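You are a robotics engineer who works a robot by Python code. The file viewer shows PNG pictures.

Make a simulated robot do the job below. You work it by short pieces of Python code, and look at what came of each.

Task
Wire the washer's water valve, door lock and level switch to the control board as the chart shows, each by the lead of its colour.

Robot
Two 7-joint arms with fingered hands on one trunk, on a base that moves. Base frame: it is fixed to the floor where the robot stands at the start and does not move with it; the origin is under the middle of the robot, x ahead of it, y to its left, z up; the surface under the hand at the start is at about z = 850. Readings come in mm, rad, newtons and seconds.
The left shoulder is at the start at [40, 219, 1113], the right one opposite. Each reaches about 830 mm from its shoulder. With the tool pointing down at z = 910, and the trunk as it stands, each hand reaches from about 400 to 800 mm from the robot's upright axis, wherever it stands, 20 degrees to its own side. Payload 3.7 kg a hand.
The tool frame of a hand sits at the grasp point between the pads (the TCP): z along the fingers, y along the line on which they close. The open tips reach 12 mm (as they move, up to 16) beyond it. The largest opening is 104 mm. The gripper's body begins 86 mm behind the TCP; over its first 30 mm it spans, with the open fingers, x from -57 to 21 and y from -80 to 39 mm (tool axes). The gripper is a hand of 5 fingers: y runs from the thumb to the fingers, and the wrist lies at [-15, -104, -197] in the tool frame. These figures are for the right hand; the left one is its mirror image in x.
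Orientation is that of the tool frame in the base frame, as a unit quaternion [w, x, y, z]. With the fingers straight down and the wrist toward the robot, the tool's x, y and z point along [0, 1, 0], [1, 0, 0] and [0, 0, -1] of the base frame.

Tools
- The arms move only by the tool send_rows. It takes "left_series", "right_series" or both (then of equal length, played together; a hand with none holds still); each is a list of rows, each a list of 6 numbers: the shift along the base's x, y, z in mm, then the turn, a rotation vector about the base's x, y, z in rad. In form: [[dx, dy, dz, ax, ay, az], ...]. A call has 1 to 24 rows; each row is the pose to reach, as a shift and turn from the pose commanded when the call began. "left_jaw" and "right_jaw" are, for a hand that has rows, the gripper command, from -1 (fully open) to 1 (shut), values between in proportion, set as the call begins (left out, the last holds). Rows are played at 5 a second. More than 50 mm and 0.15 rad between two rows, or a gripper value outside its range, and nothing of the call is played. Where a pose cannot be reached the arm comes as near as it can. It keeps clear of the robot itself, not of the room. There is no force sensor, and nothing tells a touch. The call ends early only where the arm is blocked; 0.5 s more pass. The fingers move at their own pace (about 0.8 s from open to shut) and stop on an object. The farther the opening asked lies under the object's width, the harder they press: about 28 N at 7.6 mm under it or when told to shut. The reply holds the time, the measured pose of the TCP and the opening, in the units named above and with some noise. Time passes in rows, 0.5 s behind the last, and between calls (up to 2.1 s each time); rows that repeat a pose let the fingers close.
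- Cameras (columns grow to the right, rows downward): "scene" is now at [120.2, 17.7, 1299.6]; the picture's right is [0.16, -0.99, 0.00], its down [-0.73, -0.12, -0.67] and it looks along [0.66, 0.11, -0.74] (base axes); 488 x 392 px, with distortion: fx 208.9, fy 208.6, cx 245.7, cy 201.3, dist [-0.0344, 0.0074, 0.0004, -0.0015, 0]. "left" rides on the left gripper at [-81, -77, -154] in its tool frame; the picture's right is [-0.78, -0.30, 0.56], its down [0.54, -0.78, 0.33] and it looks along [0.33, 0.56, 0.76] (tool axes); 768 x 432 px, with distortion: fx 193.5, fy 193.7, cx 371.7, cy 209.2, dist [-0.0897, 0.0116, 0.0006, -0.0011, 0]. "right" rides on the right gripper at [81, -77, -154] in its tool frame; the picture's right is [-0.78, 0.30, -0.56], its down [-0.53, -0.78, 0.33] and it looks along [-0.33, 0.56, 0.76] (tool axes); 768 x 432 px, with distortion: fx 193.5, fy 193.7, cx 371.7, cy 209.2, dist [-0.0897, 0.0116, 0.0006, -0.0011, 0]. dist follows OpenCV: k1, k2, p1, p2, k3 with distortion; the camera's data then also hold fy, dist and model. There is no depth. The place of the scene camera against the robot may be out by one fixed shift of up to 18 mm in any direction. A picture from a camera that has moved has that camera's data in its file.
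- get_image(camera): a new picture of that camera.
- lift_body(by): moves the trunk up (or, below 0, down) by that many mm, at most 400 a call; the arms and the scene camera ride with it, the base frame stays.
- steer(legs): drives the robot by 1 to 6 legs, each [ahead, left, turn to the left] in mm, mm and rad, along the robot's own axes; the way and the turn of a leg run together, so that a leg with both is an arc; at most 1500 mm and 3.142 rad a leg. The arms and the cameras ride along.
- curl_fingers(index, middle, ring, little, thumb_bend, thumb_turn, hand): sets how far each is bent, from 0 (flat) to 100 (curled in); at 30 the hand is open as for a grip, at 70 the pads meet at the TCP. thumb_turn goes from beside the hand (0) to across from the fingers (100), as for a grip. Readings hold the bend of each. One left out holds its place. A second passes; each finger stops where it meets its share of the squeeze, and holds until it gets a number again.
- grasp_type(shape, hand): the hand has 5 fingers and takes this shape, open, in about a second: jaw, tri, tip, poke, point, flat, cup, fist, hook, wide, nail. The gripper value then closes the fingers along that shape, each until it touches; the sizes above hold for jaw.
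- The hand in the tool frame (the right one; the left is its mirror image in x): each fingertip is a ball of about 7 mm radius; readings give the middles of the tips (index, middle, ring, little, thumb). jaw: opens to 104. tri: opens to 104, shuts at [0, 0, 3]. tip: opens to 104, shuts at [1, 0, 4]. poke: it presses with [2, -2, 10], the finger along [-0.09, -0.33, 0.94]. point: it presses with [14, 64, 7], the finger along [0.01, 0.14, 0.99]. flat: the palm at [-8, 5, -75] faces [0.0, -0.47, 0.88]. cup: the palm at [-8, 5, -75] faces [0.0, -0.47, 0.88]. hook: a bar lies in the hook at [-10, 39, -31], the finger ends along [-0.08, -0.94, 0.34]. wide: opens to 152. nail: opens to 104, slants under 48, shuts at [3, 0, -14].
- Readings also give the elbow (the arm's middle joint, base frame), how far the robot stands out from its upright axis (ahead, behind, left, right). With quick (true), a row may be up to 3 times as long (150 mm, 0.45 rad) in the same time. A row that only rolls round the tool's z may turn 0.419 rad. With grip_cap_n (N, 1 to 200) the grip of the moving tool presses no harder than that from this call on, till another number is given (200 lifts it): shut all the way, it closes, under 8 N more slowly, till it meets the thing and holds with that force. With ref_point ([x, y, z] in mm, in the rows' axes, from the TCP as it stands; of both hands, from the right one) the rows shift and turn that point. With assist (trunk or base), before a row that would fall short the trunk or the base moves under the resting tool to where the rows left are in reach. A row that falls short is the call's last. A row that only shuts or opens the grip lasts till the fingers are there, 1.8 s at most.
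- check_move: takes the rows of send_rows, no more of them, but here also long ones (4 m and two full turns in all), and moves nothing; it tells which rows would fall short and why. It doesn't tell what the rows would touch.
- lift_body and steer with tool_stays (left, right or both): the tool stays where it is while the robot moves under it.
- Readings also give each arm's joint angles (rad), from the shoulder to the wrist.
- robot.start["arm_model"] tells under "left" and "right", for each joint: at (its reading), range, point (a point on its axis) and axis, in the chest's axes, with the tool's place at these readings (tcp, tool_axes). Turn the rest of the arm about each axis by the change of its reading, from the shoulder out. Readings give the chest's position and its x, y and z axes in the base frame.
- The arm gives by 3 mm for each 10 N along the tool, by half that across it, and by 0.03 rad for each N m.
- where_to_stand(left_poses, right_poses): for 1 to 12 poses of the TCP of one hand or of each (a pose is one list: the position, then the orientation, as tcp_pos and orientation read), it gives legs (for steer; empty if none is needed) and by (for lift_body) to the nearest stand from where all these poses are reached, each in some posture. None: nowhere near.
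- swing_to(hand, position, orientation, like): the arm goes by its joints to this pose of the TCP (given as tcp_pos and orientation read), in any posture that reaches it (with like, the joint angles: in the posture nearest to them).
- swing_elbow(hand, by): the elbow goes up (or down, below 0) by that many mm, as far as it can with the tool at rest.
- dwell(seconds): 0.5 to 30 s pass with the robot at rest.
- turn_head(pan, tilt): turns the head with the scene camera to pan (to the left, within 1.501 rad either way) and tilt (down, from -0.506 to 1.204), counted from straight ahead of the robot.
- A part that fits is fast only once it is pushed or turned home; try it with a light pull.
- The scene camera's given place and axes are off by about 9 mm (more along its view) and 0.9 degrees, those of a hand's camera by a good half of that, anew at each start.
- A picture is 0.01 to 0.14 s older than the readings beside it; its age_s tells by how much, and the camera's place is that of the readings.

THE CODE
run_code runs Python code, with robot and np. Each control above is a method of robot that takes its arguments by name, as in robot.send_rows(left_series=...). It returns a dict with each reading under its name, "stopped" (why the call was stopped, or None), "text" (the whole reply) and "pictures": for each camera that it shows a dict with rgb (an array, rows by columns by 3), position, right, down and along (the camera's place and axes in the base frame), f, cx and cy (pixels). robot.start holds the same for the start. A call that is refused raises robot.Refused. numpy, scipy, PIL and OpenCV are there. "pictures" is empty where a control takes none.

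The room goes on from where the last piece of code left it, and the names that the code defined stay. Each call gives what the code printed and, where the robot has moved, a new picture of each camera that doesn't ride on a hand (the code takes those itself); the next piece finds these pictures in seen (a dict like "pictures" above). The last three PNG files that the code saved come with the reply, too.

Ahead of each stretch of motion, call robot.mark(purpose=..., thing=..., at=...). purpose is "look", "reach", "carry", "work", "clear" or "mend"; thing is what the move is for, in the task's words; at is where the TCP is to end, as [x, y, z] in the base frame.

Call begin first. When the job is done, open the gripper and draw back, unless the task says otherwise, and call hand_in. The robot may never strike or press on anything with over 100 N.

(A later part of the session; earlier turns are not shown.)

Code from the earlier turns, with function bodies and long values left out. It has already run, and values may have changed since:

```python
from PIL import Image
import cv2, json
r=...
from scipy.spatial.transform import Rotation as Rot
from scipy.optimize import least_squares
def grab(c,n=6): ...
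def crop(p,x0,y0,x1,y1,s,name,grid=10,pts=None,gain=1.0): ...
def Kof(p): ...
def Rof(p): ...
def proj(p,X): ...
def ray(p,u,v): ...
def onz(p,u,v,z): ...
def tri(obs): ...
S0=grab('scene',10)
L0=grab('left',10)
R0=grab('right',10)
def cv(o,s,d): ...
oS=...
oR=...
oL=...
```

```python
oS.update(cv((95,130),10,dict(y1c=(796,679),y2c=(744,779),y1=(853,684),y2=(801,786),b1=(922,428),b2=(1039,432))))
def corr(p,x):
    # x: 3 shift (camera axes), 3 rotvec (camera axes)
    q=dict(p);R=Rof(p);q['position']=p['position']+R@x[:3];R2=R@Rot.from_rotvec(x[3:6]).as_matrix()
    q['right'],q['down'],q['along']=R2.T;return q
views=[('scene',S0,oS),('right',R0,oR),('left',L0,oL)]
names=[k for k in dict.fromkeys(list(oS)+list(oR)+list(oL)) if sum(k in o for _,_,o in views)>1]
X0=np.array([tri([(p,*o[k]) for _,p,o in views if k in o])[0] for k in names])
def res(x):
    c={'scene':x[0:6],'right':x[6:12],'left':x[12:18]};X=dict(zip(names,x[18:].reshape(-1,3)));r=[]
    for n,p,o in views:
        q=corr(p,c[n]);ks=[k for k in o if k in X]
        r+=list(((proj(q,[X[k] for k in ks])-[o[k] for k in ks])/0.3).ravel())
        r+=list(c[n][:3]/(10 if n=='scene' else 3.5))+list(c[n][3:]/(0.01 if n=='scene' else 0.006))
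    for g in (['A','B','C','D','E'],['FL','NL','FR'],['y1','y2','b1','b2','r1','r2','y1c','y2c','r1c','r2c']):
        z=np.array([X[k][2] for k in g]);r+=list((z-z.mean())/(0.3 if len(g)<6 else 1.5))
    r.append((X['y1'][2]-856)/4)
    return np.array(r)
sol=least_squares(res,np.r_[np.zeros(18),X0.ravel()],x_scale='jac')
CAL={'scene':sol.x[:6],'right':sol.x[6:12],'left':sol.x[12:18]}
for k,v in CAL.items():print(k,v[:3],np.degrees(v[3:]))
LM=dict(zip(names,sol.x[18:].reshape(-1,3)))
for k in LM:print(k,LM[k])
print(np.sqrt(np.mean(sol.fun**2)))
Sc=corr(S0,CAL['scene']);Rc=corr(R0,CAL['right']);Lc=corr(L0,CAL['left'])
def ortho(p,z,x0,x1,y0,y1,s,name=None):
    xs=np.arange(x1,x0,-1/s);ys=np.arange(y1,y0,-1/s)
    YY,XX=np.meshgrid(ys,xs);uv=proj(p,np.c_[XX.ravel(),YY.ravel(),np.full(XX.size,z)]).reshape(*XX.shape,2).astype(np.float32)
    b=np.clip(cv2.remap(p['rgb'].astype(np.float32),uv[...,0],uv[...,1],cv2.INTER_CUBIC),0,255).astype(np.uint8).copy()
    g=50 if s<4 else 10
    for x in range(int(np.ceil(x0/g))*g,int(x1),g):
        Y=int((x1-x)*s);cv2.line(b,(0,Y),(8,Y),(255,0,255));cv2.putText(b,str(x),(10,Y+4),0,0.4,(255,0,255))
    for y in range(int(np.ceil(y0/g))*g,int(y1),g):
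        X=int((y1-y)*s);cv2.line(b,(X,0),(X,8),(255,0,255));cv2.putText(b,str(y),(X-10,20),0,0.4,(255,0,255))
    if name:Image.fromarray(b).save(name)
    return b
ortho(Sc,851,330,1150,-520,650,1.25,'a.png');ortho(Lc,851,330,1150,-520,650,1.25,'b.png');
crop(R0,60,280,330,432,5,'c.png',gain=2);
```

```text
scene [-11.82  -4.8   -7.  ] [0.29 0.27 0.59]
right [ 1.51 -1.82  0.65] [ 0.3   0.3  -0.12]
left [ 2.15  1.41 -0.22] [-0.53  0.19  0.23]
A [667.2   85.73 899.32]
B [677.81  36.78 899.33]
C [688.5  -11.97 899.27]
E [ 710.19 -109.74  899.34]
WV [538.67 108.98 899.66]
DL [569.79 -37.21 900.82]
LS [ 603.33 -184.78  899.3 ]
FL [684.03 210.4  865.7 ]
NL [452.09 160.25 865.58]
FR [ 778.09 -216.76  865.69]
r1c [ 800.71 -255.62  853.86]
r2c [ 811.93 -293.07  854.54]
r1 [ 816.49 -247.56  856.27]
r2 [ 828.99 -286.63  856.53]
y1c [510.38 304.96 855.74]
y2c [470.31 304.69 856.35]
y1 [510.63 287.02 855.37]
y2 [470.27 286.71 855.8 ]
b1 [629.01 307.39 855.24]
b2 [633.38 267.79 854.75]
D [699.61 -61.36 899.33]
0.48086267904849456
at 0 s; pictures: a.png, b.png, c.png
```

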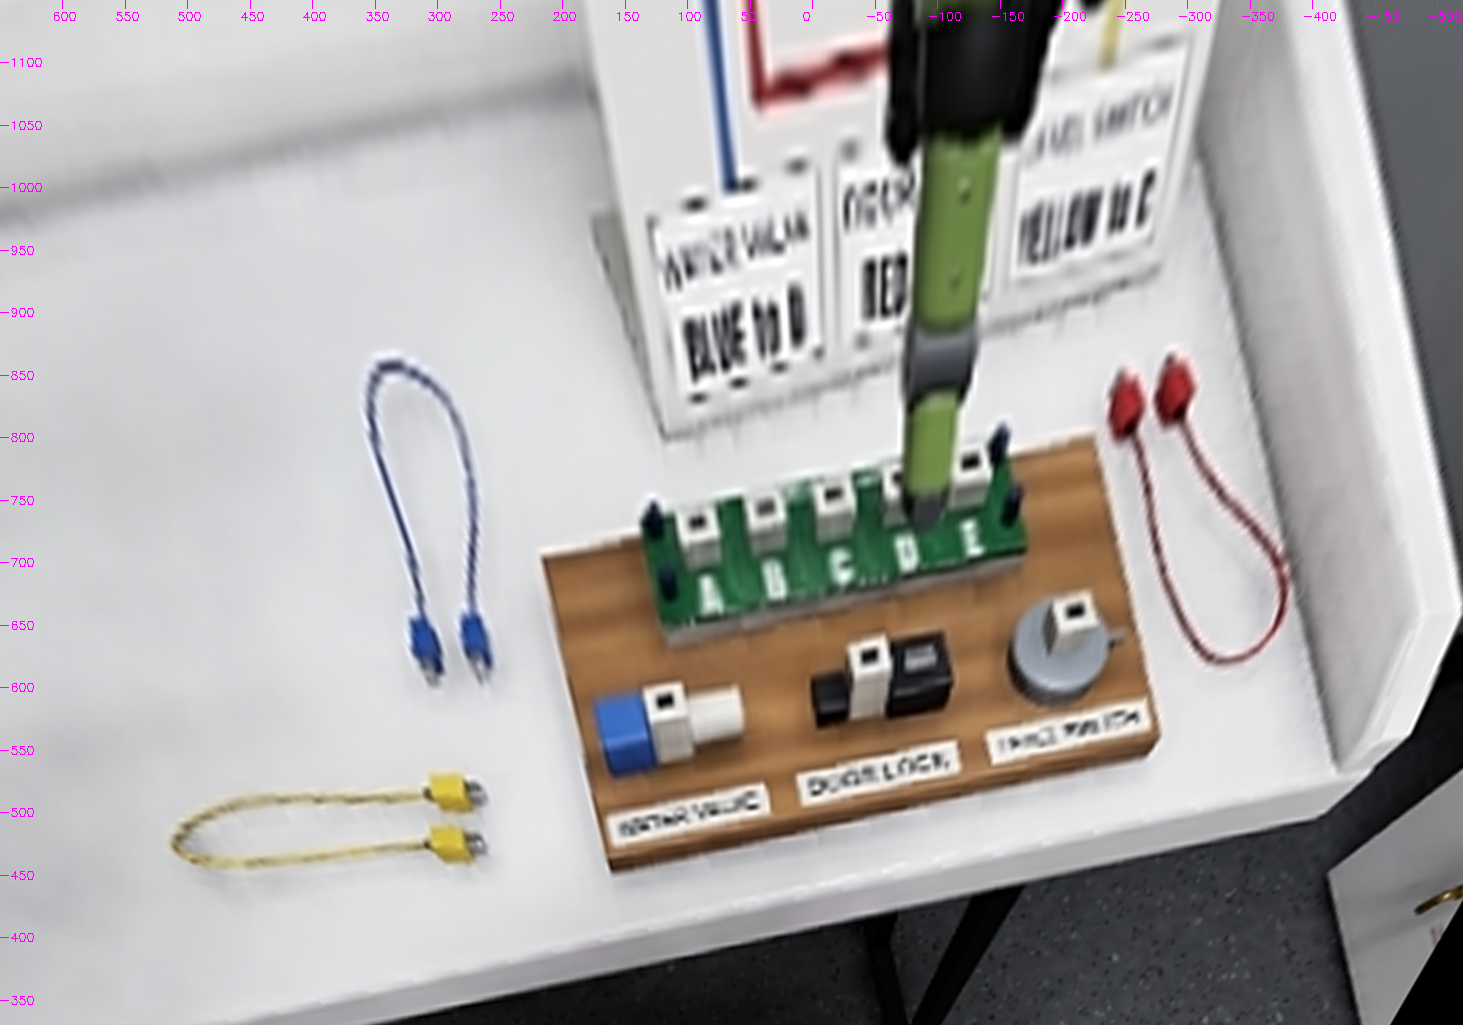

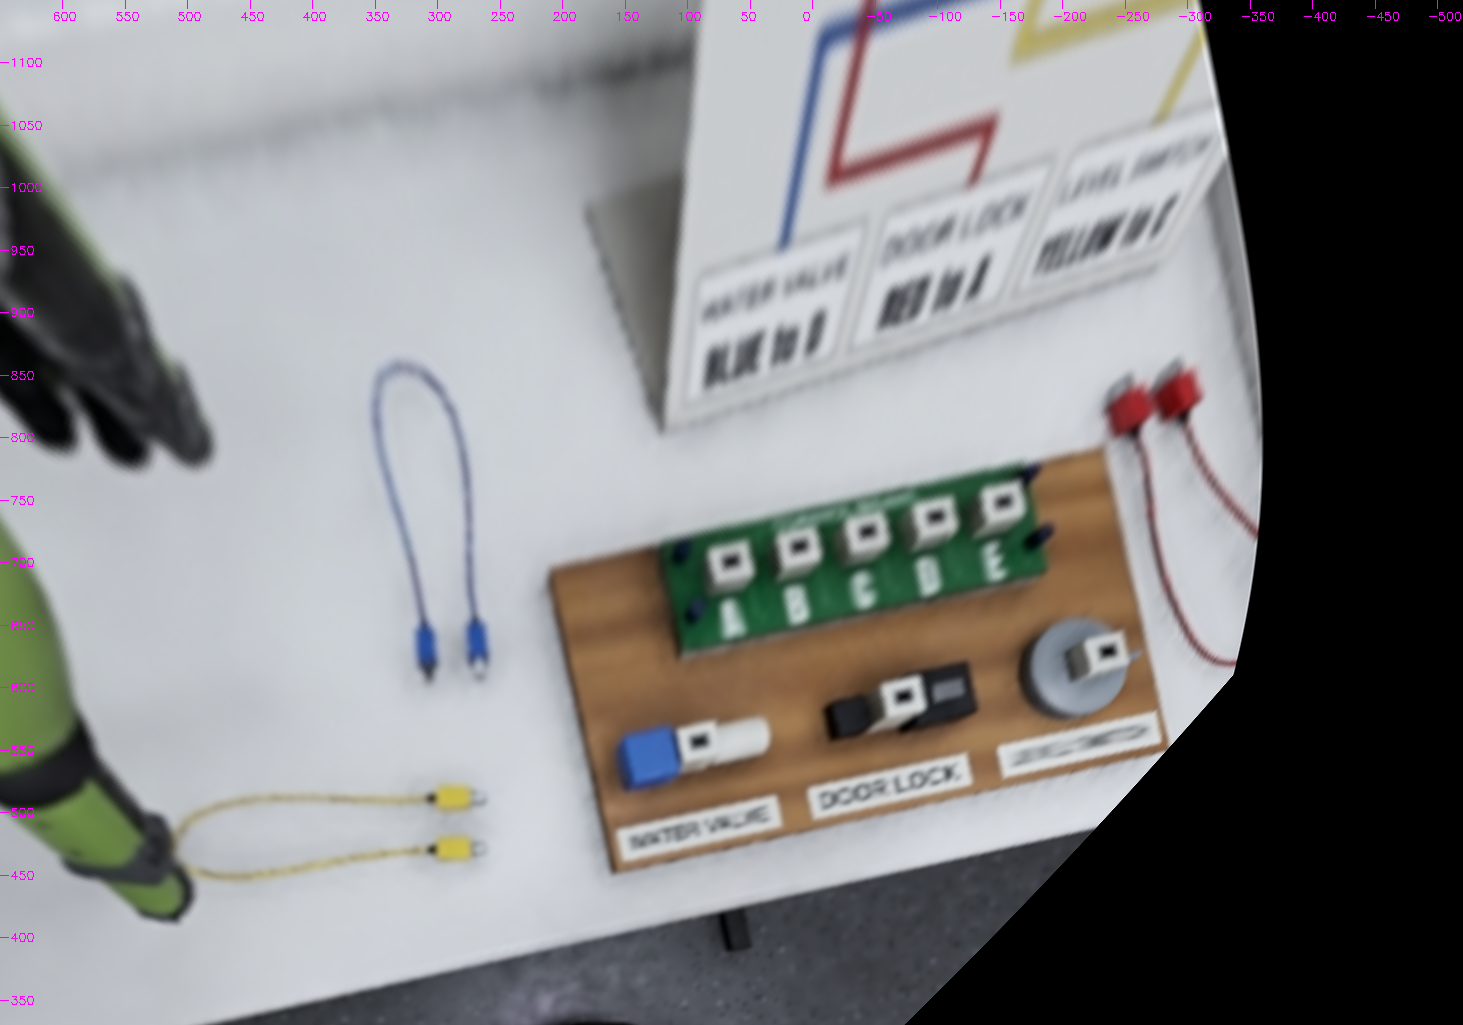

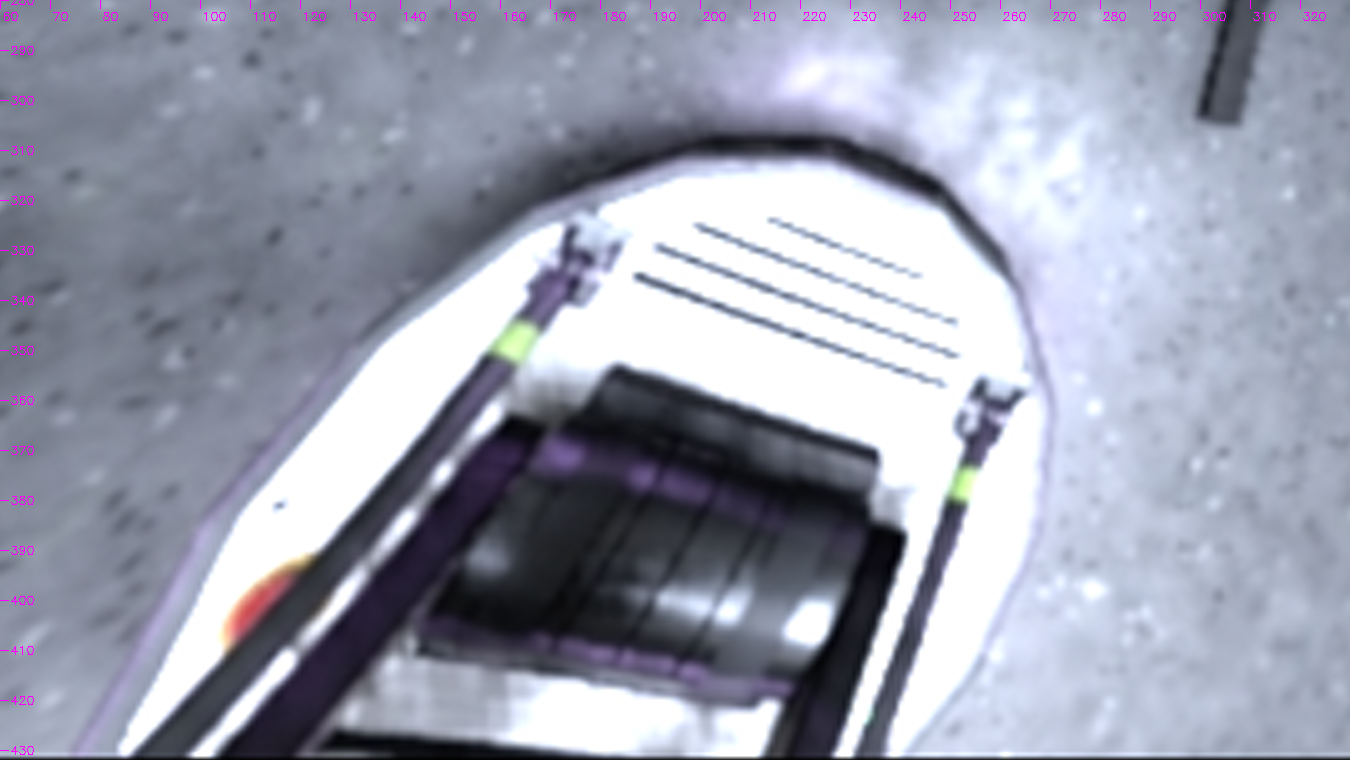

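```python
import itertools
from scipy.spatial import ConvexHull
from scipy.ndimage import gaussian_filter
SG=np.array(list(itertools.product([-.5,.5],repeat=3)))
def polycov(uv,x0,y0,w,h,ss=3):
    H=ConvexHull(uv);xs=x0+(np.arange(w*ss)+.5)/ss-.5;ys=y0+(np.arange(h*ss)+.5)/ss-.5
    XX,YY=np.meshgrid(xs,ys)
    d=(H.equations[:,0,None,None]*XX+H.equations[:,1,None,None]*YY+H.equations[:,2,None,None]).max(0)
    return np.clip(.5-d*ss,0,1).reshape(h,ss,w,ss).mean((1,3))
def colness(rgb,col):
    r,g,b=[rgb[...,i] for i in range(3)]
    return {'y':(r+g)/2-b,'b':b-r,'r':r-(g+b)/2}[col]
def plugR(yaw,roll,pitch=0): return Rot.from_euler('ZYX',[yaw,pitch,roll]).as_matrix()  # x: toward tip, y: width, z: thickness
def fitbox(k,cams,yaw,roll,dims=None):
    col=k[0];c0=LM[k];data=[]
    for p,sig in cams:
        u,v=proj(p,c0)[0];rad=int(24*p['f']/np.linalg.norm(c0-p['position'])*1.25)+2
        x0=int(u)-rad;y0=int(v)-rad;a=p['rgb'][y0:y0+2*rad,x0:x0+2*rad]
        ch={'y':2,'b':0,'r':1}[col]
        m=colness(a,col);bg=np.median(m);m=(m-bg);m=m/np.percentile(m[rad-2:rad+3,rad-2:rad+3],60)
        n,lab=cv2.connectedComponents((m>0.45).astype(np.uint8));keep=cv2.dilate((lab==lab[rad,rad]).astype(np.uint8),np.ones((5,5)))
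        data.append((p,sig,x0,y0,2*rad,np.clip(m,0,1),keep))
    def f(x):
        d=x[5:8] if dims is None else np.array(dims)
        V=x[:3]+(SG*d)@plugR(x[3],x[4]).T;r=[]
        for p,sig,x0,y0,w,m,keep in data:
            r.append(((gaussian_filter(polycov(proj(p,V),x0,y0,w,w),sig)-m)*keep).ravel())
        return np.concatenate(r)
    x=np.r_[c0,yaw,roll,[26,19,12]] if dims is None else np.r_[c0,yaw,roll]
    s=least_squares(f,x,diff_step=None,x_scale=[1,1,1,.05,.05]+([1,1,1] if dims is None else []))
    return s.x,s.cost
cams=[(Sc,.6),(Rc,1.0),(Lc,1.0)]
for k,yaw in [('y1',-90),('y2',-90),('b1',180),('b2',180)]:
    for roll in (0,90):
        x,c=fitbox(k,cams,np.radians(yaw),np.radians(roll));print(k,roll,x[:3],np.degrees(x[3:5]),x[5:],round(c,2))
for k in ['r1','r2']:
    for roll in (0,90):
        x,c=fitbox(k,[cams[0],cams[2]],0.2,np.radians(roll),dims=(25,20,13));print(k,roll,x[:3],np.degrees(x[3:5]),x[5:],round(c,2))
```

```text
y1 0 [510.83 287.68 857.6 ] [-92.08  18.23] [23.7  17.08  7.76] 2.93
y1 90 [510.81 287.73 857.59] [-91.55 108.5 ] [23.77  7.69 17.05] 2.93
y2 0 [470.69 287.26 858.05] [-89.8   14.56] [23.9  16.48  6.37] 3.16
y2 90 [470.62 287.3  858.2 ] [-90.88 104.03] [23.54  7.17 16.46] 3.17
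b1 0 [632.35 308.79 855.64] [185.77   0.25] [21.34 14.62  9.94] 2.21
b1 90 [632.34 308.78 855.64] [185.5   92.02] [21.3  10.15 14.42] 2.21
b2 0 [635.22 268.51 856.27] [184.2   -4.03] [19.92 14.04 12.5 ] 1.91
b2 90 [635.23 268.52 856.26] [184.14  85.97] [19.89 12.52 14.05] 1.91
r1 0 [ 817.92 -249.28  857.07] [41.58 21.92] [] 5.91
r1 90 [ 817.64 -248.86  857.18] [41.58 47.74] [] 5.79
r2 0 [ 830.63 -287.92  855.98] [38.33 31.07] [] 5.13
r2 90 [ 830.87 -287.62  855.87] [40.33 35.34] [] 5.01
at 0 s; pictures: none, as the robot has not moved
```

```python
AM=robot.start['arm_model']
def fk(h,q):
    m=AM[h];R=np.eye(3);t=np.zeros(3);pts=[];axs=[]
    for i in range(7):
        a=np.array(m['axis'][i]);a=a/np.linalg.norm(a);p=np.array(m['point'][i])
        pts.append(R@p+t);axs.append(R@a)
        Ri=Rot.from_rotvec(a*(q[i]-m['at'][i])).as_matrix()
        t=t+R@(p-Ri@p);R=R@Ri
    return R@np.array(m['tcp'])+t,R@np.array(m['tool_axes']).T,np.array(pts),np.array(axs)
def tochest(stand,p,R):
    x,y,th,z=stand;Rc_=Rot.from_euler('z',th).as_matrix()
    return Rc_.T@(np.array(p)-[x,y,z]),Rc_.T@R
def ik1(h,p,R,q0,it=80,center=0.0):
    lim=np.array(AM[h]['range']);q=np.array(q0,float)
    for i in range(it):
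        P_,Rr,pts,axs=fk(h,q)
        e=np.r_[(p-P_)/300,Rot.from_matrix(R@Rr.T).as_rotvec()]
        J=np.r_[np.cross(axs,P_-pts).T/300,axs.T]
        Ji=J.T@np.linalg.inv(J@J.T+1e-3*np.eye(6));dq=Ji@e
        if center:
            g=1/np.maximum(q-lim[:,0],.03)**2-1/np.maximum(lim[:,1]-q,.03)**2
            n=(np.eye(7)-np.linalg.pinv(J)@J)@g*center
            if i<it-8:dq+=n*min(1,.1/(np.abs(n).max()+1e-9))
        elif np.linalg.norm(e)<1e-3:break
        q=np.clip(q+dq*min(1,.4/(np.abs(dq).max()+1e-9)),lim[:,0],lim[:,1])
    P_,Rr,pts,axs=fk(h,q)
    return q,np.linalg.norm(p-P_)+300*np.linalg.norm(Rot.from_matrix(R@Rr.T).as_rotvec()),min((q-lim[:,0]).min(),(lim[:,1]-q).min()),pts
def iks(h,stand,p,R,n=10,seed=0):
    pc,Rc_=tochest(stand,p,R);rng=np.random.default_rng(seed);lim=np.array(AM[h]['range']);out=[]
    for i in range(n):
        q0=AM[h]['at'] if i==0 else rng.uniform(lim[:,0],lim[:,1])
        q,e,m,pts=ik1(h,pc,Rc_,q0,50)
        if e<3:
            q2,e2,m2,pts2=ik1(h,pc,Rc_,q,50,0.05)
            if e2<3:q,e,m,pts=q2,e2,m2,pts2
            if not any(np.abs(q-o[1]).max()<.3 for o in out):out.append((m,q,pts[3]+[0,0,stand[3]]))
    return sorted(out,key=lambda o:-o[0])
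def toolR(z,y):
    z=np.array(z,float);z/=np.linalg.norm(z);y=np.array(y,float);y-=z*(y@z);y/=np.linalg.norm(y);return np.c_[np.cross(y,z),y,z]
def dirv(deg):return np.array([np.cos(np.radians(deg)),np.sin(np.radians(deg)),0])
def tilted(h,heading,tilt,indexdown):
    # fingers point toward heading, tilted from straight down by tilt
    d=dirv(heading);t=np.radians(tilt);z=d*np.sin(t)+np.array([0,0,-np.cos(t)])
    y=np.cross([0,0,1],d);R=toolR(z,y);ix=R[:,0]*(1 if h=='right' else -1)
    if (ix[2]<0)!=indexdown:R=toolR(z,-y)
    return R
def show(tag,h,stand,p,R):
    o=iks(h,stand,p,R);print(tag,h,stand,[(round(float(m),2),np.round(q,1).tolist(),int(e[2])) for m,q,e in o[:2]])
for stand in [(0,0,0,1113),(150,0,0,1200),(200,100,0.2,1200)]:
  for h in ['left','right']:
    for idn in (True,False):
        show(f'blue pick idxdown={idn}',h,stand,LM['b2'],tilted(h,182,42,idn))
```

```text
blue pick idxdown=True left (0, 0, 0, 1113) []
blue pick idxdown=False left (0, 0, 0, 1113) []
blue pick idxdown=True right (0, 0, 0, 1113) []
blue pick idxdown=False right (0, 0, 0, 1113) []
blue pick idxdown=True left (150, 0, 0, 1200) [(0.13, [1.4, -0.3, 2.2, 0.5, 0.3, 1.7, -1.8], 1133), (0.09, [1.3, -0.3, 1.8, 0.5, -2.5, -1.8, 1.3], 1115)]
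blue pick idxdown=False left (150, 0, 0, 1200) []
blue pick idxdown=True right (150, 0, 0, 1200) []
blue pick idxdown=False right (150, 0, 0, 1200) []
blue pick idxdown=True left (200, 100, 0.2, 1200) []
blue pick idxdown=False left (200, 100, 0.2, 1200) []
blue pick idxdown=True right (200, 100, 0.2, 1200) []
blue pick idxdown=False right (200, 100, 0.2, 1200) [(0.01, [1.4, -0.4, 2.6, 0.4, -1.7, -1.5, -1.2], 1120), (0.01, [1.3, -0.4, 2.5, 0.4, 1.5, 1.5, 1.9], 1119)]
at 0 s; pictures: none, as the robot has not moved
```

```python
print('foot R',onz(Sc,316,330,20),onz(Sc,306,288,30),'foot L',onz(Sc,20,350,20),onz(Sc,45,305,30))
print('base front',tri([(Sc,248,347.5),(Rc,60+880/5,280+160/5)]),onz(Sc,248,347.5,200),onz(Sc,248,347.5,300))
print('rail top',tri([(Sc,1325/3,580/3),(Rc,1,1)])[0] if 0 else '', 'chart top-left',tri([(Sc,727/3,188/3),(Rc,741/2,45/2),(Lc,766/2,73/2)]))
print('edge',onz(Sc,0,248,850),onz(Sc,428,222,850))
import time;t=time.time()
def best(h,stand,p,R,seeds):
    pc,Rc_=tochest(stand,p,R);b=(-1,None,None)
    if np.linalg.norm(pc+Rc_@[0,-104,-197]-[39,218 if h=='left' else -218,0])>630:return b
    for q0 in seeds:
        q,e,m,pts=ik1(h,pc,Rc_,q0,30)
        if e<3:
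            q,e,m,pts=ik1(h,pc,Rc_,q,35,0.05)
            if e<3 and m>b[0]:b=(m,q,pts[3][2]+stand[3])
    return b
rng=np.random.default_rng(1)
SEED={h:[AM[h]['at'],[1.2,.5,.5,1,0,1,0],[1.2,.5,-.5,1,1.5,-1,1],[1.2,.5,.5,1,-1.5,1,-1],[1.2,.5,-.5,1,-1.5,-1,1],[1.2,.5,-.5,1,1.5,1,-1]] for h in AM}
n=dirv(12)
for th in (-0.6,-0.3,0,0.3,0.6):
  for y in (-100,100,300,500):
    x=(430-230-n[1]*y)/n[0]
    s=''
    for h in('left','right'):
      for idn in(True,False):
        m,q,e=best(h,(x,y,th,1200),LM['b2'],tilted(h,182,38,idn),SEED[h]);s+=f' {h[0]}{"I" if idn else "II"} {m:.2f}'
    print(th,int(x),y,s)
print(time.time()-t)
```

```text
foot R [ 409.14 -308.29   20.  ] [ 626.54 -260.33   30.  ] foot L [  81.25 1205.81   20.  ] [ 294.38 1239.61   30.  ]
base front (array([263.96,  27.11, 169.65]), [array([ 3.4, -0.5]), array([-3.8, -0.4])]) [255.89  41.72 200.  ] [243.37  40.59 300.  ]
rail top  chart top-left (array([ 945.57,  165.  , 1110.27]), [array([ 0.2, -0.8]), array([-0.7,  0.8]), array([-0.1,  0.2])])
edge [282.08 686.2  850.  ] [ 530.54 -422.14  850.  ]
-0.6 225 -100  lI 0.44 lII 0.25 rI -1.00 rII -1.00
-0.6 183 100  lI 0.20 lII 0.57 rI -1.00 rII -1.00
-0.6 140 300  lI 0.11 lII 0.64 rI -1.00 rII -1.00
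-0.6 98 500  lI -1.00 lII -1.00 rI -1.00 rII -1.00
-0.3 225 -100  lI 0.25 lII 0.29 rI -1.00 rII -1.00
-0.3 183 100  lI -1.00 lII 0.48 rI -1.00 rII -1.00
-0.3 140 300  lI -1.00 lII 0.54 rI -1.00 rII -1.00
-0.3 98 500  lI -1.00 lII -1.00 rI -1.00 rII -1.00
0 225 -100  lI 0.09 lII -1.00 rI -1.00 rII -1.00
0 183 100  lI -1.00 lII 0.36 rI -1.00 rII -1.00
0 140 300  lI -1.00 lII -1.00 rI -1.00 rII -1.00
0 98 500  lI -1.00 lII -1.00 rI -1.00 rII -1.00
0.3 225 -100  lI 0.04 lII -1.00 rI -1.00 rII -1.00
0.3 183 100  lI -1.00 lII -1.00 rI -1.00 rII 0.50
0.3 140 300  lI -1.00 lII -1.00 rI 0.06 rII 0.46
0.3 98 500  lI -1.00 lII -1.00 rI 0.22 rII -1.00
0.6 225 -100  lI -1.00 lII -1.00 rI -1.00 rII 0.10
0.6 183 100  lI -1.00 lII -1.00 rI -1.00 rII 0.77
0.6 140 300  lI -1.00 lII -1.00 rI 0.16 rII 0.57
0.6 98 500  lI -1.00 lII -1.00 rI 0.37 rII 0.28
4.676945686340332
at 0 s; pictures: none, as the robot has not moved
```

```python
robot.mark(purpose='reach',thing='blue lead',at=[633,268,858])
ST=robot.grasp_type(shape='tip',hand='left')
print(ST['text'])
L1=grab('left',4);S1=grab('scene',4)
crop(L1,200,120,480,360,5,'a.png',gain=1.3);crop(S1,0,0,160,130,8,'b.png',gain=1.5)
```

```text
clock: 0.9
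left_tcp_pos: [455.7, 347.6, 1174.0]
left_orientation: [0.0, 0.707, 0.708, -0.002]
left_gripper_width: 103.5
left_shape: tip
left_bend: [31.0, 90.0, 92.0, 92.0, 30.0, 97.0]
left_fingertips: [[0.7, 58.4, 2.9], [8.8, -4.6, -42.9], [25.6, -8.6, -49.7], [36.8, -9.4, -54.5], [0.4, -59.6, 1.9]]
left_joint angles: [-0.223, 2.143, 0.674, 1.717, 1.901, -1.258, 0.501]
left_elbow: [94.4, 480.9, 1287.3]
right_tcp_pos: [425.6, -19.7, 1132.6]
right_orientation: [0.0, 0.707, 0.707, -0.002]
right_gripper_width: 103.6
right_shape: jaw
right_bend: [30.0, 30.0, 30.0, 30.0, 30.0, 97.0]
right_fingertips: [[6.3, 57.9, 3.0], [-10.9, 58.9, 3.8], [-28.0, 59.6, -0.6], [-42.7, 56.6, -19.3], [0.1, -57.8, 2.0]]
right_joint angles: [2.302, 0.398, -1.651, 1.848, -1.506, 1.504, -1.698]
right_elbow: [263.9, -323.8, 1314.9]
trunk travel left (down, up): [-350.0, 121.0]
robot x, y, heading: [0.9, 2.3, -0.003]
stands out: [523.0, 374.0, 558.0, 381.0]
chest position: [0.3, 2.6, 1113.5]
chest axes: [[1.0, 0.0, -0.0011], [0.0, 1.0, -0.0014], [0.0011, 0.0014, 1.0]]
head pan, tilt: [0.161, 0.831]
at 1 s; pictures: scene, a.png, b.png
```

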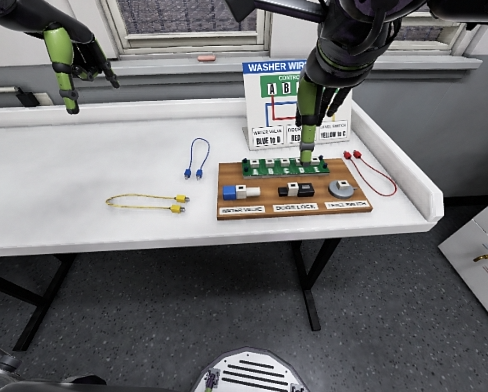

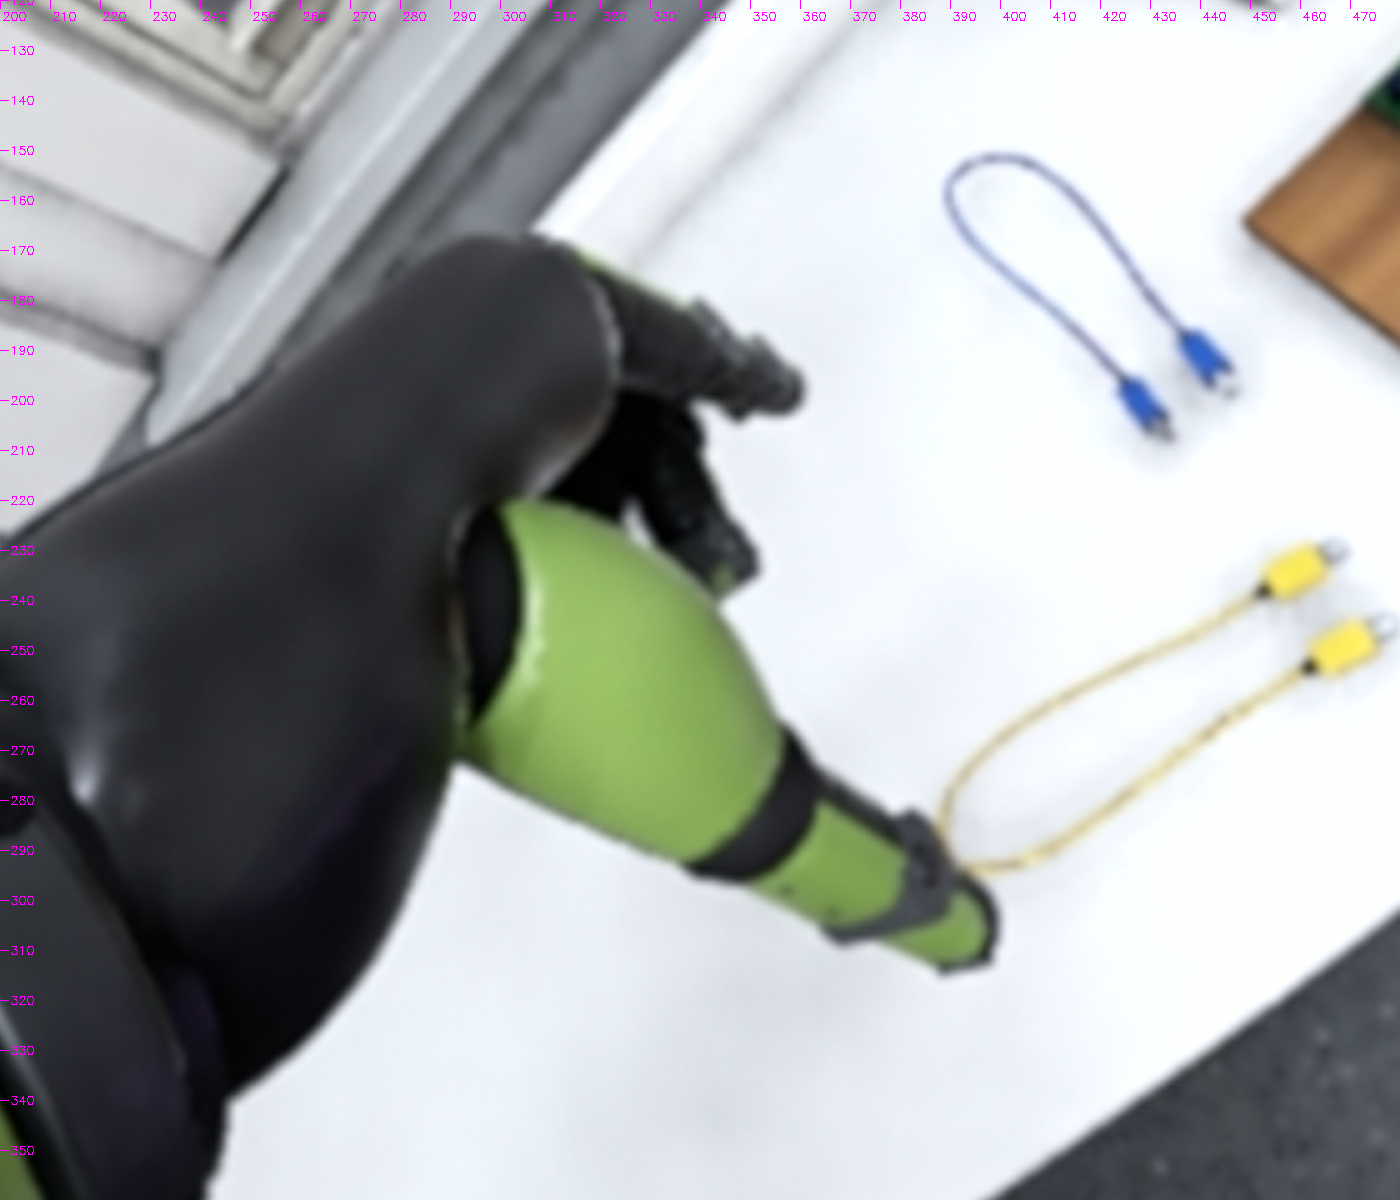

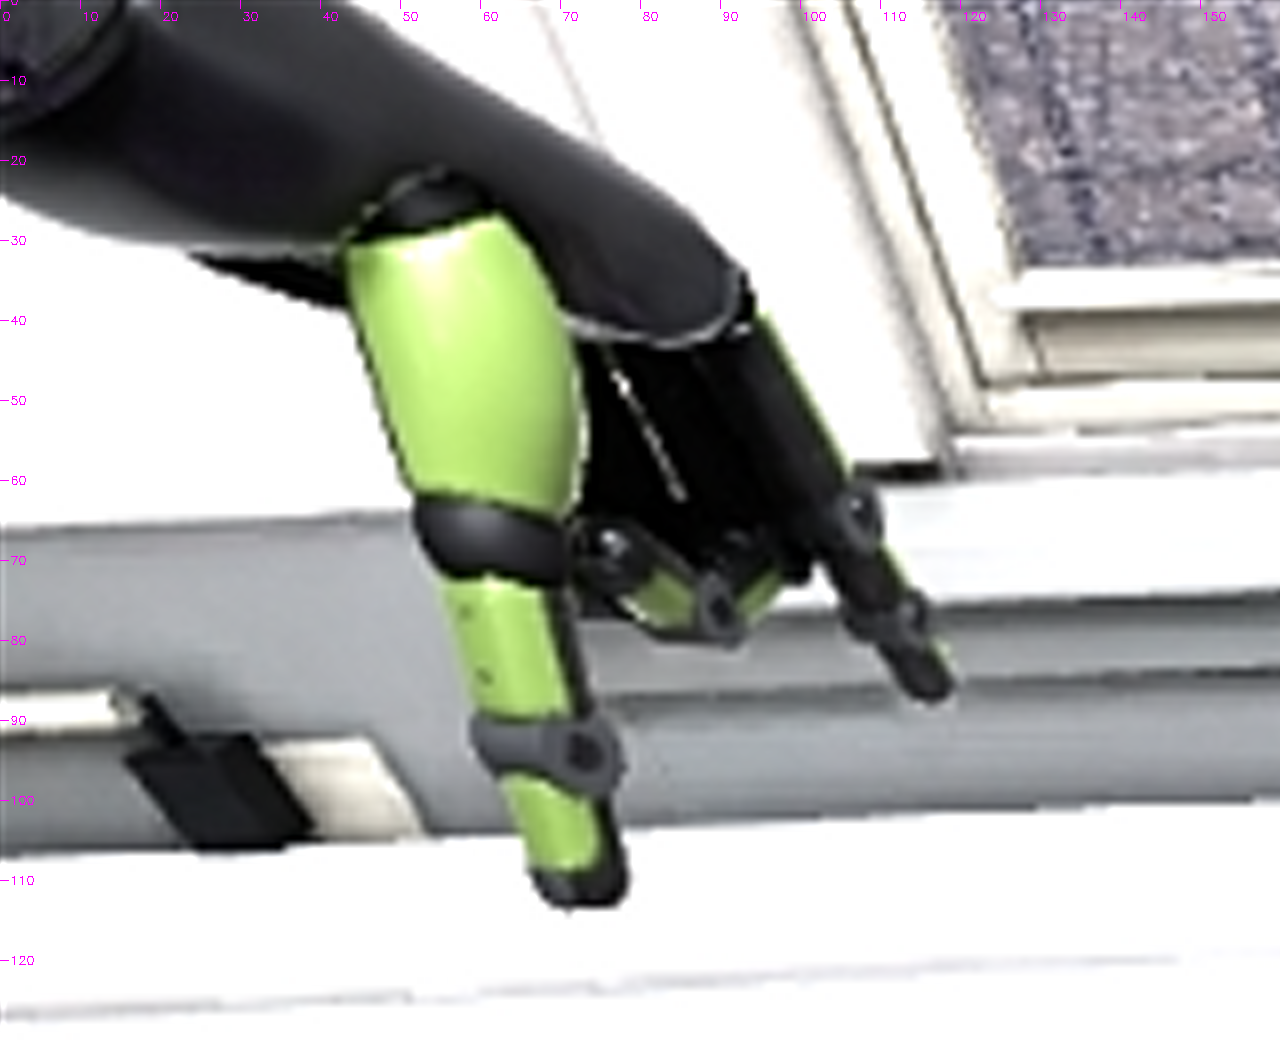

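```python
BH=12.4
up=np.array([0,0,1.])
poses={'b1':('left',LM['b1'],tilted('left',184,40,False)),'b2':('left',LM['b2'],tilted('left',182,40,False)),
'WV':('left',LM['WV']+15*up,tilted('left',BH,50,True)),'D':('left',LM['D']+15*up,tilted('left',BH,50,True)),
'WVe':('left',LM['WV']+15*up,tilted('left',BH-90,50,True)),'De':('left',LM['D']+15*up,tilted('left',BH-90,50,True)),
'y1':('left',LM['y1'],tilted('left',-90,40,False)),'y2':('left',LM['y2'],tilted('left',-90,40,False)),
'LS':('left',LM['LS']+15*up,tilted('left',BH,50,True)),'C':('left',LM['C']+15*up,tilted('left',BH,50,True)),
'r1':('right',LM['r1'],tilted('right',15,40,False)),'r2':('right',LM['r2'],tilted('right',15,40,False)),
'DL':('right',LM['DL']+15*up,tilted('right',BH,50,True)),'A':('right',LM['A']+15*up,tilted('right',BH,50,True))}
def quat(R):
    q=Rot.from_matrix(R).as_quat();return [q[3],q[0],q[1],q[2]]
def pl(k):return [float(v) for v in list(poses[k][1])+quat(poses[k][2])]
for ks,kr in [(['b1','b2'],[]),(['b1','b2','WV','D'],[]),(['b1','b2','WV','D','y1','y2','LS','C'],['r1','r2','DL','A'])]:
    try:
        kw=dict(left_poses=[pl(k) for k in ks])
        if kr:kw['right_poses']=[pl(k) for k in kr]
        print(ks,robot.where_to_stand(**kw)['text'])
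    except Exception as e:print(e)
keys=['b1','b2','WV','D','WVe','De','y2','LS','r2','DL','A'];print(keys)
for z in (1130,1220):
 for th in (-0.5,-0.25,0):
  for y in (0,100,200):
   for dist in (230,280):
    x=(430-dist-n[1]*y)/n[0];st=(x,y,th,z)
    if best('left',st,*poses['b1'][1:],SEED['left'])[0]<0:continue
    print(z,th,int(x),y,dist,np.array([best(poses[k][0],st,*poses[k][1:],SEED[poses[k][0]])[0] for k in keys]))
```

```text
['b1', 'b2'] legs: [[300.0, 0.0, 0.0]]
by: 0.0
['b1', 'b2', 'WV', 'D'] legs: [[225.0, 225.0, 0.0], [0.0, 0.0, -0.262]]
by: 0.0
['b1', 'b2', 'WV', 'D', 'y1', 'y2', 'LS', 'C'] legs: [[225.0, 150.0, 0.0], [0.0, 0.0, -0.262]]
by: 100.0
['b1', 'b2', 'WV', 'D', 'WVe', 'De', 'y2', 'LS', 'r2', 'DL', 'A']
1130 -0.5 204 0 230 [ 0.28  0.37 -1.    0.14  0.25  0.85  0.21  0.31  0.39  0.39  0.3 ]
1130 -0.5 153 0 280 [ 0.25  0.29 -1.    0.29  0.43  0.74  0.25  0.39  0.16  0.59  0.21]
1130 -0.5 183 100 230 [ 0.45  0.47 -1.    0.46  0.26  0.92 -1.    0.42  0.44  0.48  0.52]
1130 -0.5 132 100 280 [ 0.35  0.37 -1.    0.59  0.45  0.78 -1.    0.51 -1.    0.69  0.42]
1130 -0.5 161 200 230 [ 0.52  0.53 -1.    0.65  0.4   0.87 -1.    0.24 -1.    0.68  0.7 ]
1130 -0.5 110 200 280 [ 0.42  0.43  0.06  0.71  0.59  0.57 -1.    0.28 -1.    0.9   0.56]
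1130 -0.25 204 0 230 [ 0.29  0.32 -1.    0.34  0.38  0.78  0.15  0.4   0.63  0.2   0.56]
1130 -0.25 153 0 280 [ 0.2  -1.   -1.    0.5   0.58  0.65  0.22  0.51  0.56  0.38  0.51]
1130 -0.25 183 100 230 [ 0.38  0.41 -1.    0.67  0.44  0.79 -1.    0.25  0.77  0.27  0.67]
1130 -0.25 132 100 280 [ 0.29  0.31 -1.    0.69  0.65  0.6   0.01  0.29  0.63  0.46  0.74]
1130 -0.25 161 200 230 [ 0.45  0.46  0.13  0.39  0.62  0.33 -1.   -1.    0.79  0.46  0.73]
1130 -0.25 110 200 280 [ 0.34  0.34  0.24  0.38  0.83 -1.   -1.   -1.   -1.    0.65  0.93]
1130 0 183 100 230 [ 0.31  0.32 -1.    0.41  0.66  0.3  -1.    0.    0.73  0.08  0.44]
1130 0 132 100 280 [ 0.06 -1.    0.12  0.4   0.79 -1.    0.11  0.01  0.84  0.25  0.65]
1130 0 161 200 230 [ 0.35  0.35  0.29  0.08  0.85 -1.   -1.   -1.    0.99  0.28  0.5 ]
1220 -0.5 204 0 230 [ 0.4   0.44 -1.    0.28  0.38  0.93  0.24  0.44  0.31  0.51  0.3 ]
1220 -0.5 153 0 280 [ 0.28  0.33 -1.    0.42  0.55  0.8   0.36  0.52 -1.    0.7   0.2 ]
1220 -0.5 183 100 230 [ 0.5   0.52 -1.    0.58  0.39  0.97  0.17  0.48  0.24  0.6   0.51]
1220 -0.5 132 100 280 [ 0.39  0.41 -1.    0.72  0.58  0.81  0.22  0.54 -1.    0.8   0.39]
1220 -0.5 161 200 230 [ 0.56  0.57  0.14  0.65  0.53  0.79  0.04  0.22 -1.    0.8   0.67]
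1220 -0.5 110 200 280 [ 0.45  0.45  0.21  0.66  0.72  0.1   0.11  0.24 -1.    0.99  0.52]
1220 -0.25 204 0 230 [ 0.33  0.37 -1.    0.47  0.51  0.82  0.36  0.5   0.59  0.33  0.56]
1220 -0.25 153 0 280 [ 0.18  0.24 -1.    0.62  0.7   0.67  0.41  0.56  0.48  0.51  0.49]
1220 -0.25 183 100 230 [0.42 0.44 0.01 0.66 0.57 0.72 0.16 0.25 0.67 0.4  0.79]
1220 -0.25 132 100 280 [0.29 0.31 0.11 0.66 0.77 0.31 0.24 0.28 0.4  0.58 0.7 ]
1220 -0.25 161 200 230 [ 0.48  0.48  0.28  0.36  0.74 -1.    0.08 -1.    0.44  0.58  0.85]
1220 -0.25 110 200 280 [ 0.33  0.26  0.37  0.34  0.95 -1.    0.18 -1.   -1.    0.77  0.88]
1220 0 204 0 230 [ 0.22  0.26 -1.    0.66  0.7   0.62  0.37  0.32  0.75  0.16  0.63]
1220 0 183 100 230 [ 0.31  0.32  0.14  0.4   0.78 -1.    0.21  0.02  0.93  0.22  0.57]
1220 0 161 200 230 [ 0.33  0.1   0.42  0.05  0.81 -1.    0.18 -1.    0.96  0.41  0.62]
at 1 s; pictures: scene
```

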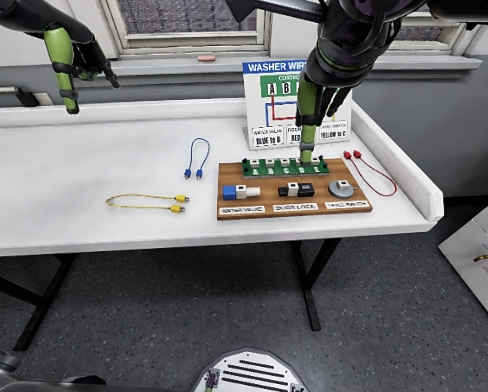

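```python
def Rq(q):return Rot.from_quat([q[1],q[2],q[3],q[0]]).as_matrix()
CMD={h:(np.array(ST[h+'_tcp_pos'],float),toolR([0,0,-1],[1,0,0])) for h in('left','right')}
def rowsto(h,wps,base=None):
    p0,R0_=base or CMD[h]
    return [[float(v) for v in list(np.array(p)-p0)+list(Rot.from_matrix(R@R0_.T).as_rotvec())] for p,R in wps]
def virt(stand,p,R):
    pc,Rc_=tochest(stand,p,R);cur=ST['robot x, y, heading'];Rz=Rot.from_euler('z',cur[2]).as_matrix()
    return Rz@pc+[cur[0],cur[1],ST['chest position'][2]],Rz@Rc_
def P_(k,dz=0):return (poses[k][1]+dz*up,poses[k][2])
for st in [(130,190,-0.25,1113),(130,190,-0.25,1213),(140,200,-0.3,1213)]:
  for seq in ([P_('b2',100),P_('b2'),P_('b2',120),P_('WV',60),P_('WV'),P_('WV',80),P_('b1',100),P_('b1'),P_('b1',140),P_('D',80),P_('D')],[P_('b2',100),P_('b2'),P_('b2',120),P_('WVe',60),P_('WVe'),P_('WVe',80),P_('b1',100),P_('b1'),P_('b1',140),P_('De',80),P_('De')]):
    try:
        r=robot.check_move(left_series=rowsto('left',[virt(st,*w) for w in seq]));print(st,r['text'])
    except Exception as e:print(st,e)
ps=[robot.get_image(camera='left')['pictures']['left'] for i in range(4)]
for p in ps:print(p['position'],p['along']*1000)
print(L0['position'],L0['along']*1000,L1['position'],L1['along']*1000)
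```

```text
(130, 190, -0.25, 1113) left hand would fall short: row 1, 2, 3, 4, 5, 6, 7, 8, 9, 10, 11 (row 1: joint 1, 5 at its end (1 is at the shoulder); short by 26.0 mm and 0.14 rad; another posture of the arm reaches the last pose; with assist the robot looks for a place from which the rows are in reach)
left fingertips at the last pose, as now bent (base frame): [[642.0, -154.0, 915.0], [588.0, -112.0, 952.0], [590.0, -106.0, 968.0], [592.0, -104.0, 981.0], [589.0, -50.0, 916.0]]
(130, 190, -0.25, 1113) left hand would fall short: row 1, 2, 3, 4, 5, 6, 7, 8, 9, 10, 11 (row 1: joint 1, 5 at its end (1 is at the shoulder); short by 26.0 mm and 0.14 rad; no clear posture reaches the last pose from here; it does with the base 100.0 mm ahead and 0.0 to the left; it does with the tool turned by [0.157, -0.297, 0.401] rad about the base axes; with assist the robot looks for a place from which the rows are in reach)
left fingertips at the last pose, as now bent (base frame): [[563.0, -131.0, 915.0], [605.0, -77.0, 952.0], [611.0, -80.0, 968.0], [613.0, -82.0, 981.0], [667.0, -78.0, 916.0]]
(130, 190, -0.25, 1213) left hand would fall short: row 1, 2, 3, 4, 5, 6, 7, 8, 9, 10, 11 (row 1: joint 1, 5 at its end (1 is at the shoulder); short by 69.0 mm and 0.279 rad; another posture of the arm reaches the last pose; with assist the robot looks for a place from which the rows are in reach)
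left fingertips at the last pose, as now bent (base frame): [[642.0, -154.0, 815.0], [588.0, -112.0, 852.0], [590.0, -106.0, 868.0], [592.0, -104.0, 881.0], [589.0, -50.0, 816.0]]
(130, 190, -0.25, 1213) left hand would fall short: row 1, 2, 3, 4, 5, 6, 7, 8, 9, 10, 11 (row 1: joint 1, 5 at its end (1 is at the shoulder); short by 69.0 mm and 0.279 rad; no clear posture reaches the last pose from here; it does with the base 100.0 mm ahead and 0.0 to the left; it does with the tool turned by [0.157, -0.297, 0.401] rad about the base axes; with assist the robot looks for a place from which the rows are in reach)
left fingertips at the last pose, as now bent (base frame): [[563.0, -131.0, 815.0], [605.0, -77.0, 852.0], [611.0, -80.0, 868.0], [613.0, -82.0, 881.0], [667.0, -78.0, 816.0]]
(140, 200, -0.3, 1213) left hand would fall short: row 1, 2, 3, 4, 5, 6, 7, 8, 9, 10, 11 (row 1: joint 1, 5 at its end (1 is at the shoulder); short by 57.0 mm and 0.227 rad; another posture of the arm reaches the last pose; with assist the robot looks for a place from which the rows are in reach)
left fingertips at the last pose, as now bent (base frame): [[642.0, -134.0, 815.0], [586.0, -95.0, 852.0], [588.0, -89.0, 868.0], [590.0, -87.0, 881.0], [584.0, -33.0, 816.0]]
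(140, 200, -0.3, 1213) left hand would fall short: row 1, 2, 3, 4, 5, 6, 7, 8, 9, 10, 11 (row 1: joint 1, 5 at its end (1 is at the shoulder); short by 57.0 mm and 0.227 rad; the last pose is in reach with the trunk moved by -100.0 mm; with assist the robot looks for a place from which the rows are in reach)
left fingertips at the last pose, as now bent (base frame): [[562.0, -115.0, 815.0], [602.0, -59.0, 852.0], [608.0, -62.0, 868.0], [610.0, -63.0, 881.0], [664.0, -57.0, 816.0]]
[ 378.2  267.5 1330.2] [ 554.3  332.5 -763. ]
[ 378.2  267.5 1330.2] [ 554.3  332.5 -763. ]
[ 378.2  267.5 1330.2] [ 554.3  332.5 -763. ]
[ 378.2  267.5 1330.2] [ 554.3  332.5 -763. ]
[ 378.5  267.5 1329.9] [ 555.   333.  -762.3] [ 378.2  267.5 1330.2] [ 554.3  332.5 -763. ]
at 1 s; pictures: scene
```

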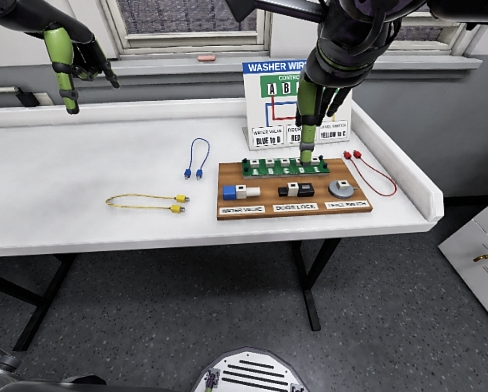

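```python
def interp(a,b,step=25,rs=0.1):
    rv=Rot.from_matrix(b[1]@a[1].T).as_rotvec();n_=max(1,int(np.ceil(max(np.linalg.norm(b[0]-a[0])/step,np.linalg.norm(rv)/rs))))
    return [(a[0]+(b[0]-a[0])*t,Rot.from_rotvec(rv*t).as_matrix()@a[1]) for t in np.arange(1,n_+1)/n_]
def follow(h,st,q,seq,verbose=True,c=0.02):
    out=[]
    for a,b in zip(seq[:-1],seq[1:]):
        mm=9;ee=0
        for w in interp(a,b):
            q,e,m,pts=ik1(h,*tochest(st,*w),q,14,c);mm=min(mm,m);ee=max(ee,e)
        out.append((mm,ee,q))
        if verbose:print('   ',round(mm,2),round(ee),np.round(q,2),'elbow',np.round(pts[3]),'wrist',np.round(pts[5]))
    return out
seq=[P_('b2',100),P_('b2'),P_('b2',120),P_('WV',60),P_('WV'),P_('WV',80),P_('b1',100),P_('b1'),P_('b1',140),P_('D',80),P_('D')]
for st in [(130,190,-0.25,1213)]:
    for m,q,e in iks('left',st,*seq[0],n=25):
        print(st,round(m,2),q,e)
        follow('left',st,q,seq)
```

```text
(130, 190, -0.25, 1213) 0.5 [ 1.42  0.68 -1.72  0.96 -0.62  1.51  2.23] [ 295.19  400.58 1172.42]
    0.5 0 [ 1.22  0.53 -1.68  0.68 -0.66  1.51  2.03] elbow [304. 361. -98.] wrist [ 572.  339. -217.]
    0.48 0 [ 1.45  0.69 -1.7   0.99 -0.63  1.53  2.27] elbow [293. 405. -33.] wrist [572. 339. -97.]
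    0.0 164 [ 0.75  0.41 -1.23  2.36 -2.86  1.61  3.  ] elbow [ 246.  328. -213.] wrist [237.  59. -95.]
    0.0 238 [ 0.59  0.46 -1.25  2.3  -2.86  1.46  3.  ] elbow [ 207.  341. -239.] wrist [ 230.   64. -145.]
    0.0 214 [ 0.79  0.39 -1.21  2.37 -2.86  1.67  3.  ] elbow [ 258.  321. -204.] wrist [238.  58. -77.]
    0.0 69 [ 1.25  0.78 -1.38  1.02 -0.84  1.6   2.31] elbow [267. 427. -70.] wrist [ 553.  380. -116.]
    0.45 0 [ 1.18  0.65 -1.59  0.76 -0.73  1.52  2.05] elbow [ 283.  393. -101.] wrist [ 553.  380. -216.]
    0.45 0 [ 1.48  0.81 -1.69  1.07 -0.63  1.55  2.29] elbow [270. 435. -22.] wrist [553. 380. -76.]
    0.0 166 [ 1.55  0.   -1.81  1.34  0.53 -0.98  0.41] elbow [356. 199. -10.] wrist [441. -73. -80.]
    0.4 0 [ 1.19 -0.   -1.57  1.23  0.21 -0.97  0.23] elbow [ 333.  197. -118.] wrist [ 441.  -73. -160.]
(130, 190, -0.25, 1213) 0.38 [ 1.22  0.66 -1.28  0.96  2.21 -1.63 -0.79] [ 286.4   398.18 1130.06]
    0.39 0 [ 1.08  0.52 -1.25  0.68  2.11 -1.61 -1.02] elbow [ 293.  358. -128.] wrist [ 572.  339. -217.]
    0.36 0 [ 1.25  0.68 -1.27  0.99  2.21 -1.65 -0.75] elbow [286. 402. -75.] wrist [572. 339. -97.]
    0.19 0 [ 1.13  0.45 -1.59  2.32  0.1  -1.6   0.35] elbow [ 304.  338. -125.] wrist [ 243.   52. -100.]
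    0.22 0 [ 0.89  0.47 -1.56  2.22 -0.11 -1.48  0.28] elbow [ 266.  344. -182.] wrist [ 243.   52. -160.]
    0.17 0 [ 0.95  0.42 -1.35  2.34  0.08 -1.66  0.12] elbow [ 283.  329. -169.] wrist [243.  52. -80.]
    0.16 0 [ 1.17  0.76 -1.21  1.02  2.19 -1.65 -0.79] elbow [264. 424. -87.] wrist [ 553.  380. -116.]
    0.38 0 [ 1.05  0.63 -1.23  0.76  2.13 -1.61 -1.02] elbow [ 274.  389. -127.] wrist [ 553.  380. -216.]
    0.35 0 [ 1.27  0.8  -1.28  1.07  2.26 -1.66 -0.73] elbow [264. 432. -63.] wrist [553. 380. -76.]
    0.42 0 [ 1.32  0.02 -1.5   1.34  0.36 -1.09  0.14] elbow [347. 205. -77.] wrist [441. -73. -80.]
    0.39 0 [ 1.13 -0.01 -1.48  1.23  0.17 -0.99  0.15] elbow [ 326.  196. -133.] wrist [ 441.  -73. -160.]
(130, 190, -0.25, 1213) 0.14 [ 1.67 -0.11  2.34  0.96 -1.74 -1.87 -1.74] [ 355.17  195.99 1233.07]
    0.16 0 [ 1.39 -0.05  2.25  0.68 -1.56 -1.81 -1.69] elbow [349. 219. -69.] wrist [ 572.  339. -217.]
    0.13 0 [ 1.75 -0.09  2.44  0.99 -1.85 -1.84 -1.73] elbow [353. 203.  44.] wrist [572. 339. -97.]
    0.0 681 [ 1.86 -0.4   2.57  2.51  0.52 -1.85 -3.  ] elbow [327. 104.  70.] wrist [ 212.  286. -129.]
    0.0 714 [ 1.59 -0.4   2.57  2.51  0.83 -1.94 -3.  ] elbow [335. 104. -11.] wrist [ 171.  286. -171.]
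    0.0 704 [ 1.96 -0.4   2.57  2.51  0.42 -1.81 -3.  ] elbow [319. 104.  99.] wrist [ 225.  286. -111.]
    0.0 613 [ 1.72 -0.02  2.42  1.02 -1.86 -1.83 -1.8 ] elbow [355. 224.  34.] wrist [ 553.  380. -116.]
    0.18 0 [ 1.41  0.01  2.28  0.76 -1.62 -1.81 -1.77] elbow [350. 235. -61.] wrist [ 553.  380. -216.]
    0.12 0 [ 1.82 -0.03  2.43  1.07 -1.92 -1.86 -1.78] elbow [350. 222.  65.] wrist [553. 380. -76.]
    0.0 1251 [ 2.03 -0.4   2.57  2.51  1.06 -1.81 -3.  ] elbow [312. 104. 116.] wrist [232. 286. -99.]
    0.0 1111 [ 1.81 -0.4   2.57  2.51  1.23 -1.99 -3.  ] elbow [330. 104.  56.] wrist [ 206.  286. -137.]
(130, 190, -0.25, 1213) 0.11 [ 1.65 -0.13  2.28  0.96  1.45  1.9   1.4 ] [ 355.09  191.15 1227.72]
    0.14 0 [ 1.39 -0.04  2.26  0.68  1.57  1.8   1.45] elbow [349. 219. -68.] wrist [ 572.  339. -217.]
    0.14 0 [ 1.75 -0.09  2.43  0.99  1.3   1.84  1.42] elbow [353. 202.  43.] wrist [572. 339. -97.]
    0.0 550 [ 2.48 -0.4   2.57  2.51  2.86  1.32 -0.5 ] elbow [234. 103. 224.] wrist [256. 286.  -4.]
    0.0 475 [ 2.17 -0.4   2.57  2.51  2.86  1.37 -0.56] elbow [292. 103. 155.] wrist [244. 286. -70.]
    0.0 561 [ 2.63 -0.4   2.57  2.51  2.86  1.3  -0.48] elbow [199. 103. 251.] wrist [254. 286.  28.]
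    0.0 569 [ 1.72 -0.03  2.4   1.02  1.29  1.84  1.34] elbow [355. 223.  33.] wrist [ 553.  380. -116.]
    0.15 0 [1.42 0.01 2.28 0.76 1.52 1.81 1.37] elbow [350. 236. -61.] wrist [ 553.  380. -216.]
    0.09 0 [ 1.78 -0.06  2.34  1.07  1.31  1.91  1.34] elbow [352. 211.  55.] wrist [553. 380. -76.]
    0.0 903 [ 2.33 -0.4   2.57  2.45  2.86  0.75  0.37] elbow [265. 103. 193.] wrist [270. 288. -35.]
    0.0 1079 [ 2.09 -0.4   2.57  2.49  2.86  0.66  0.78] elbow [305. 103. 132.] wrist [244. 287. -89.]
at 1 s; pictures: none, as the robot has not moved
```

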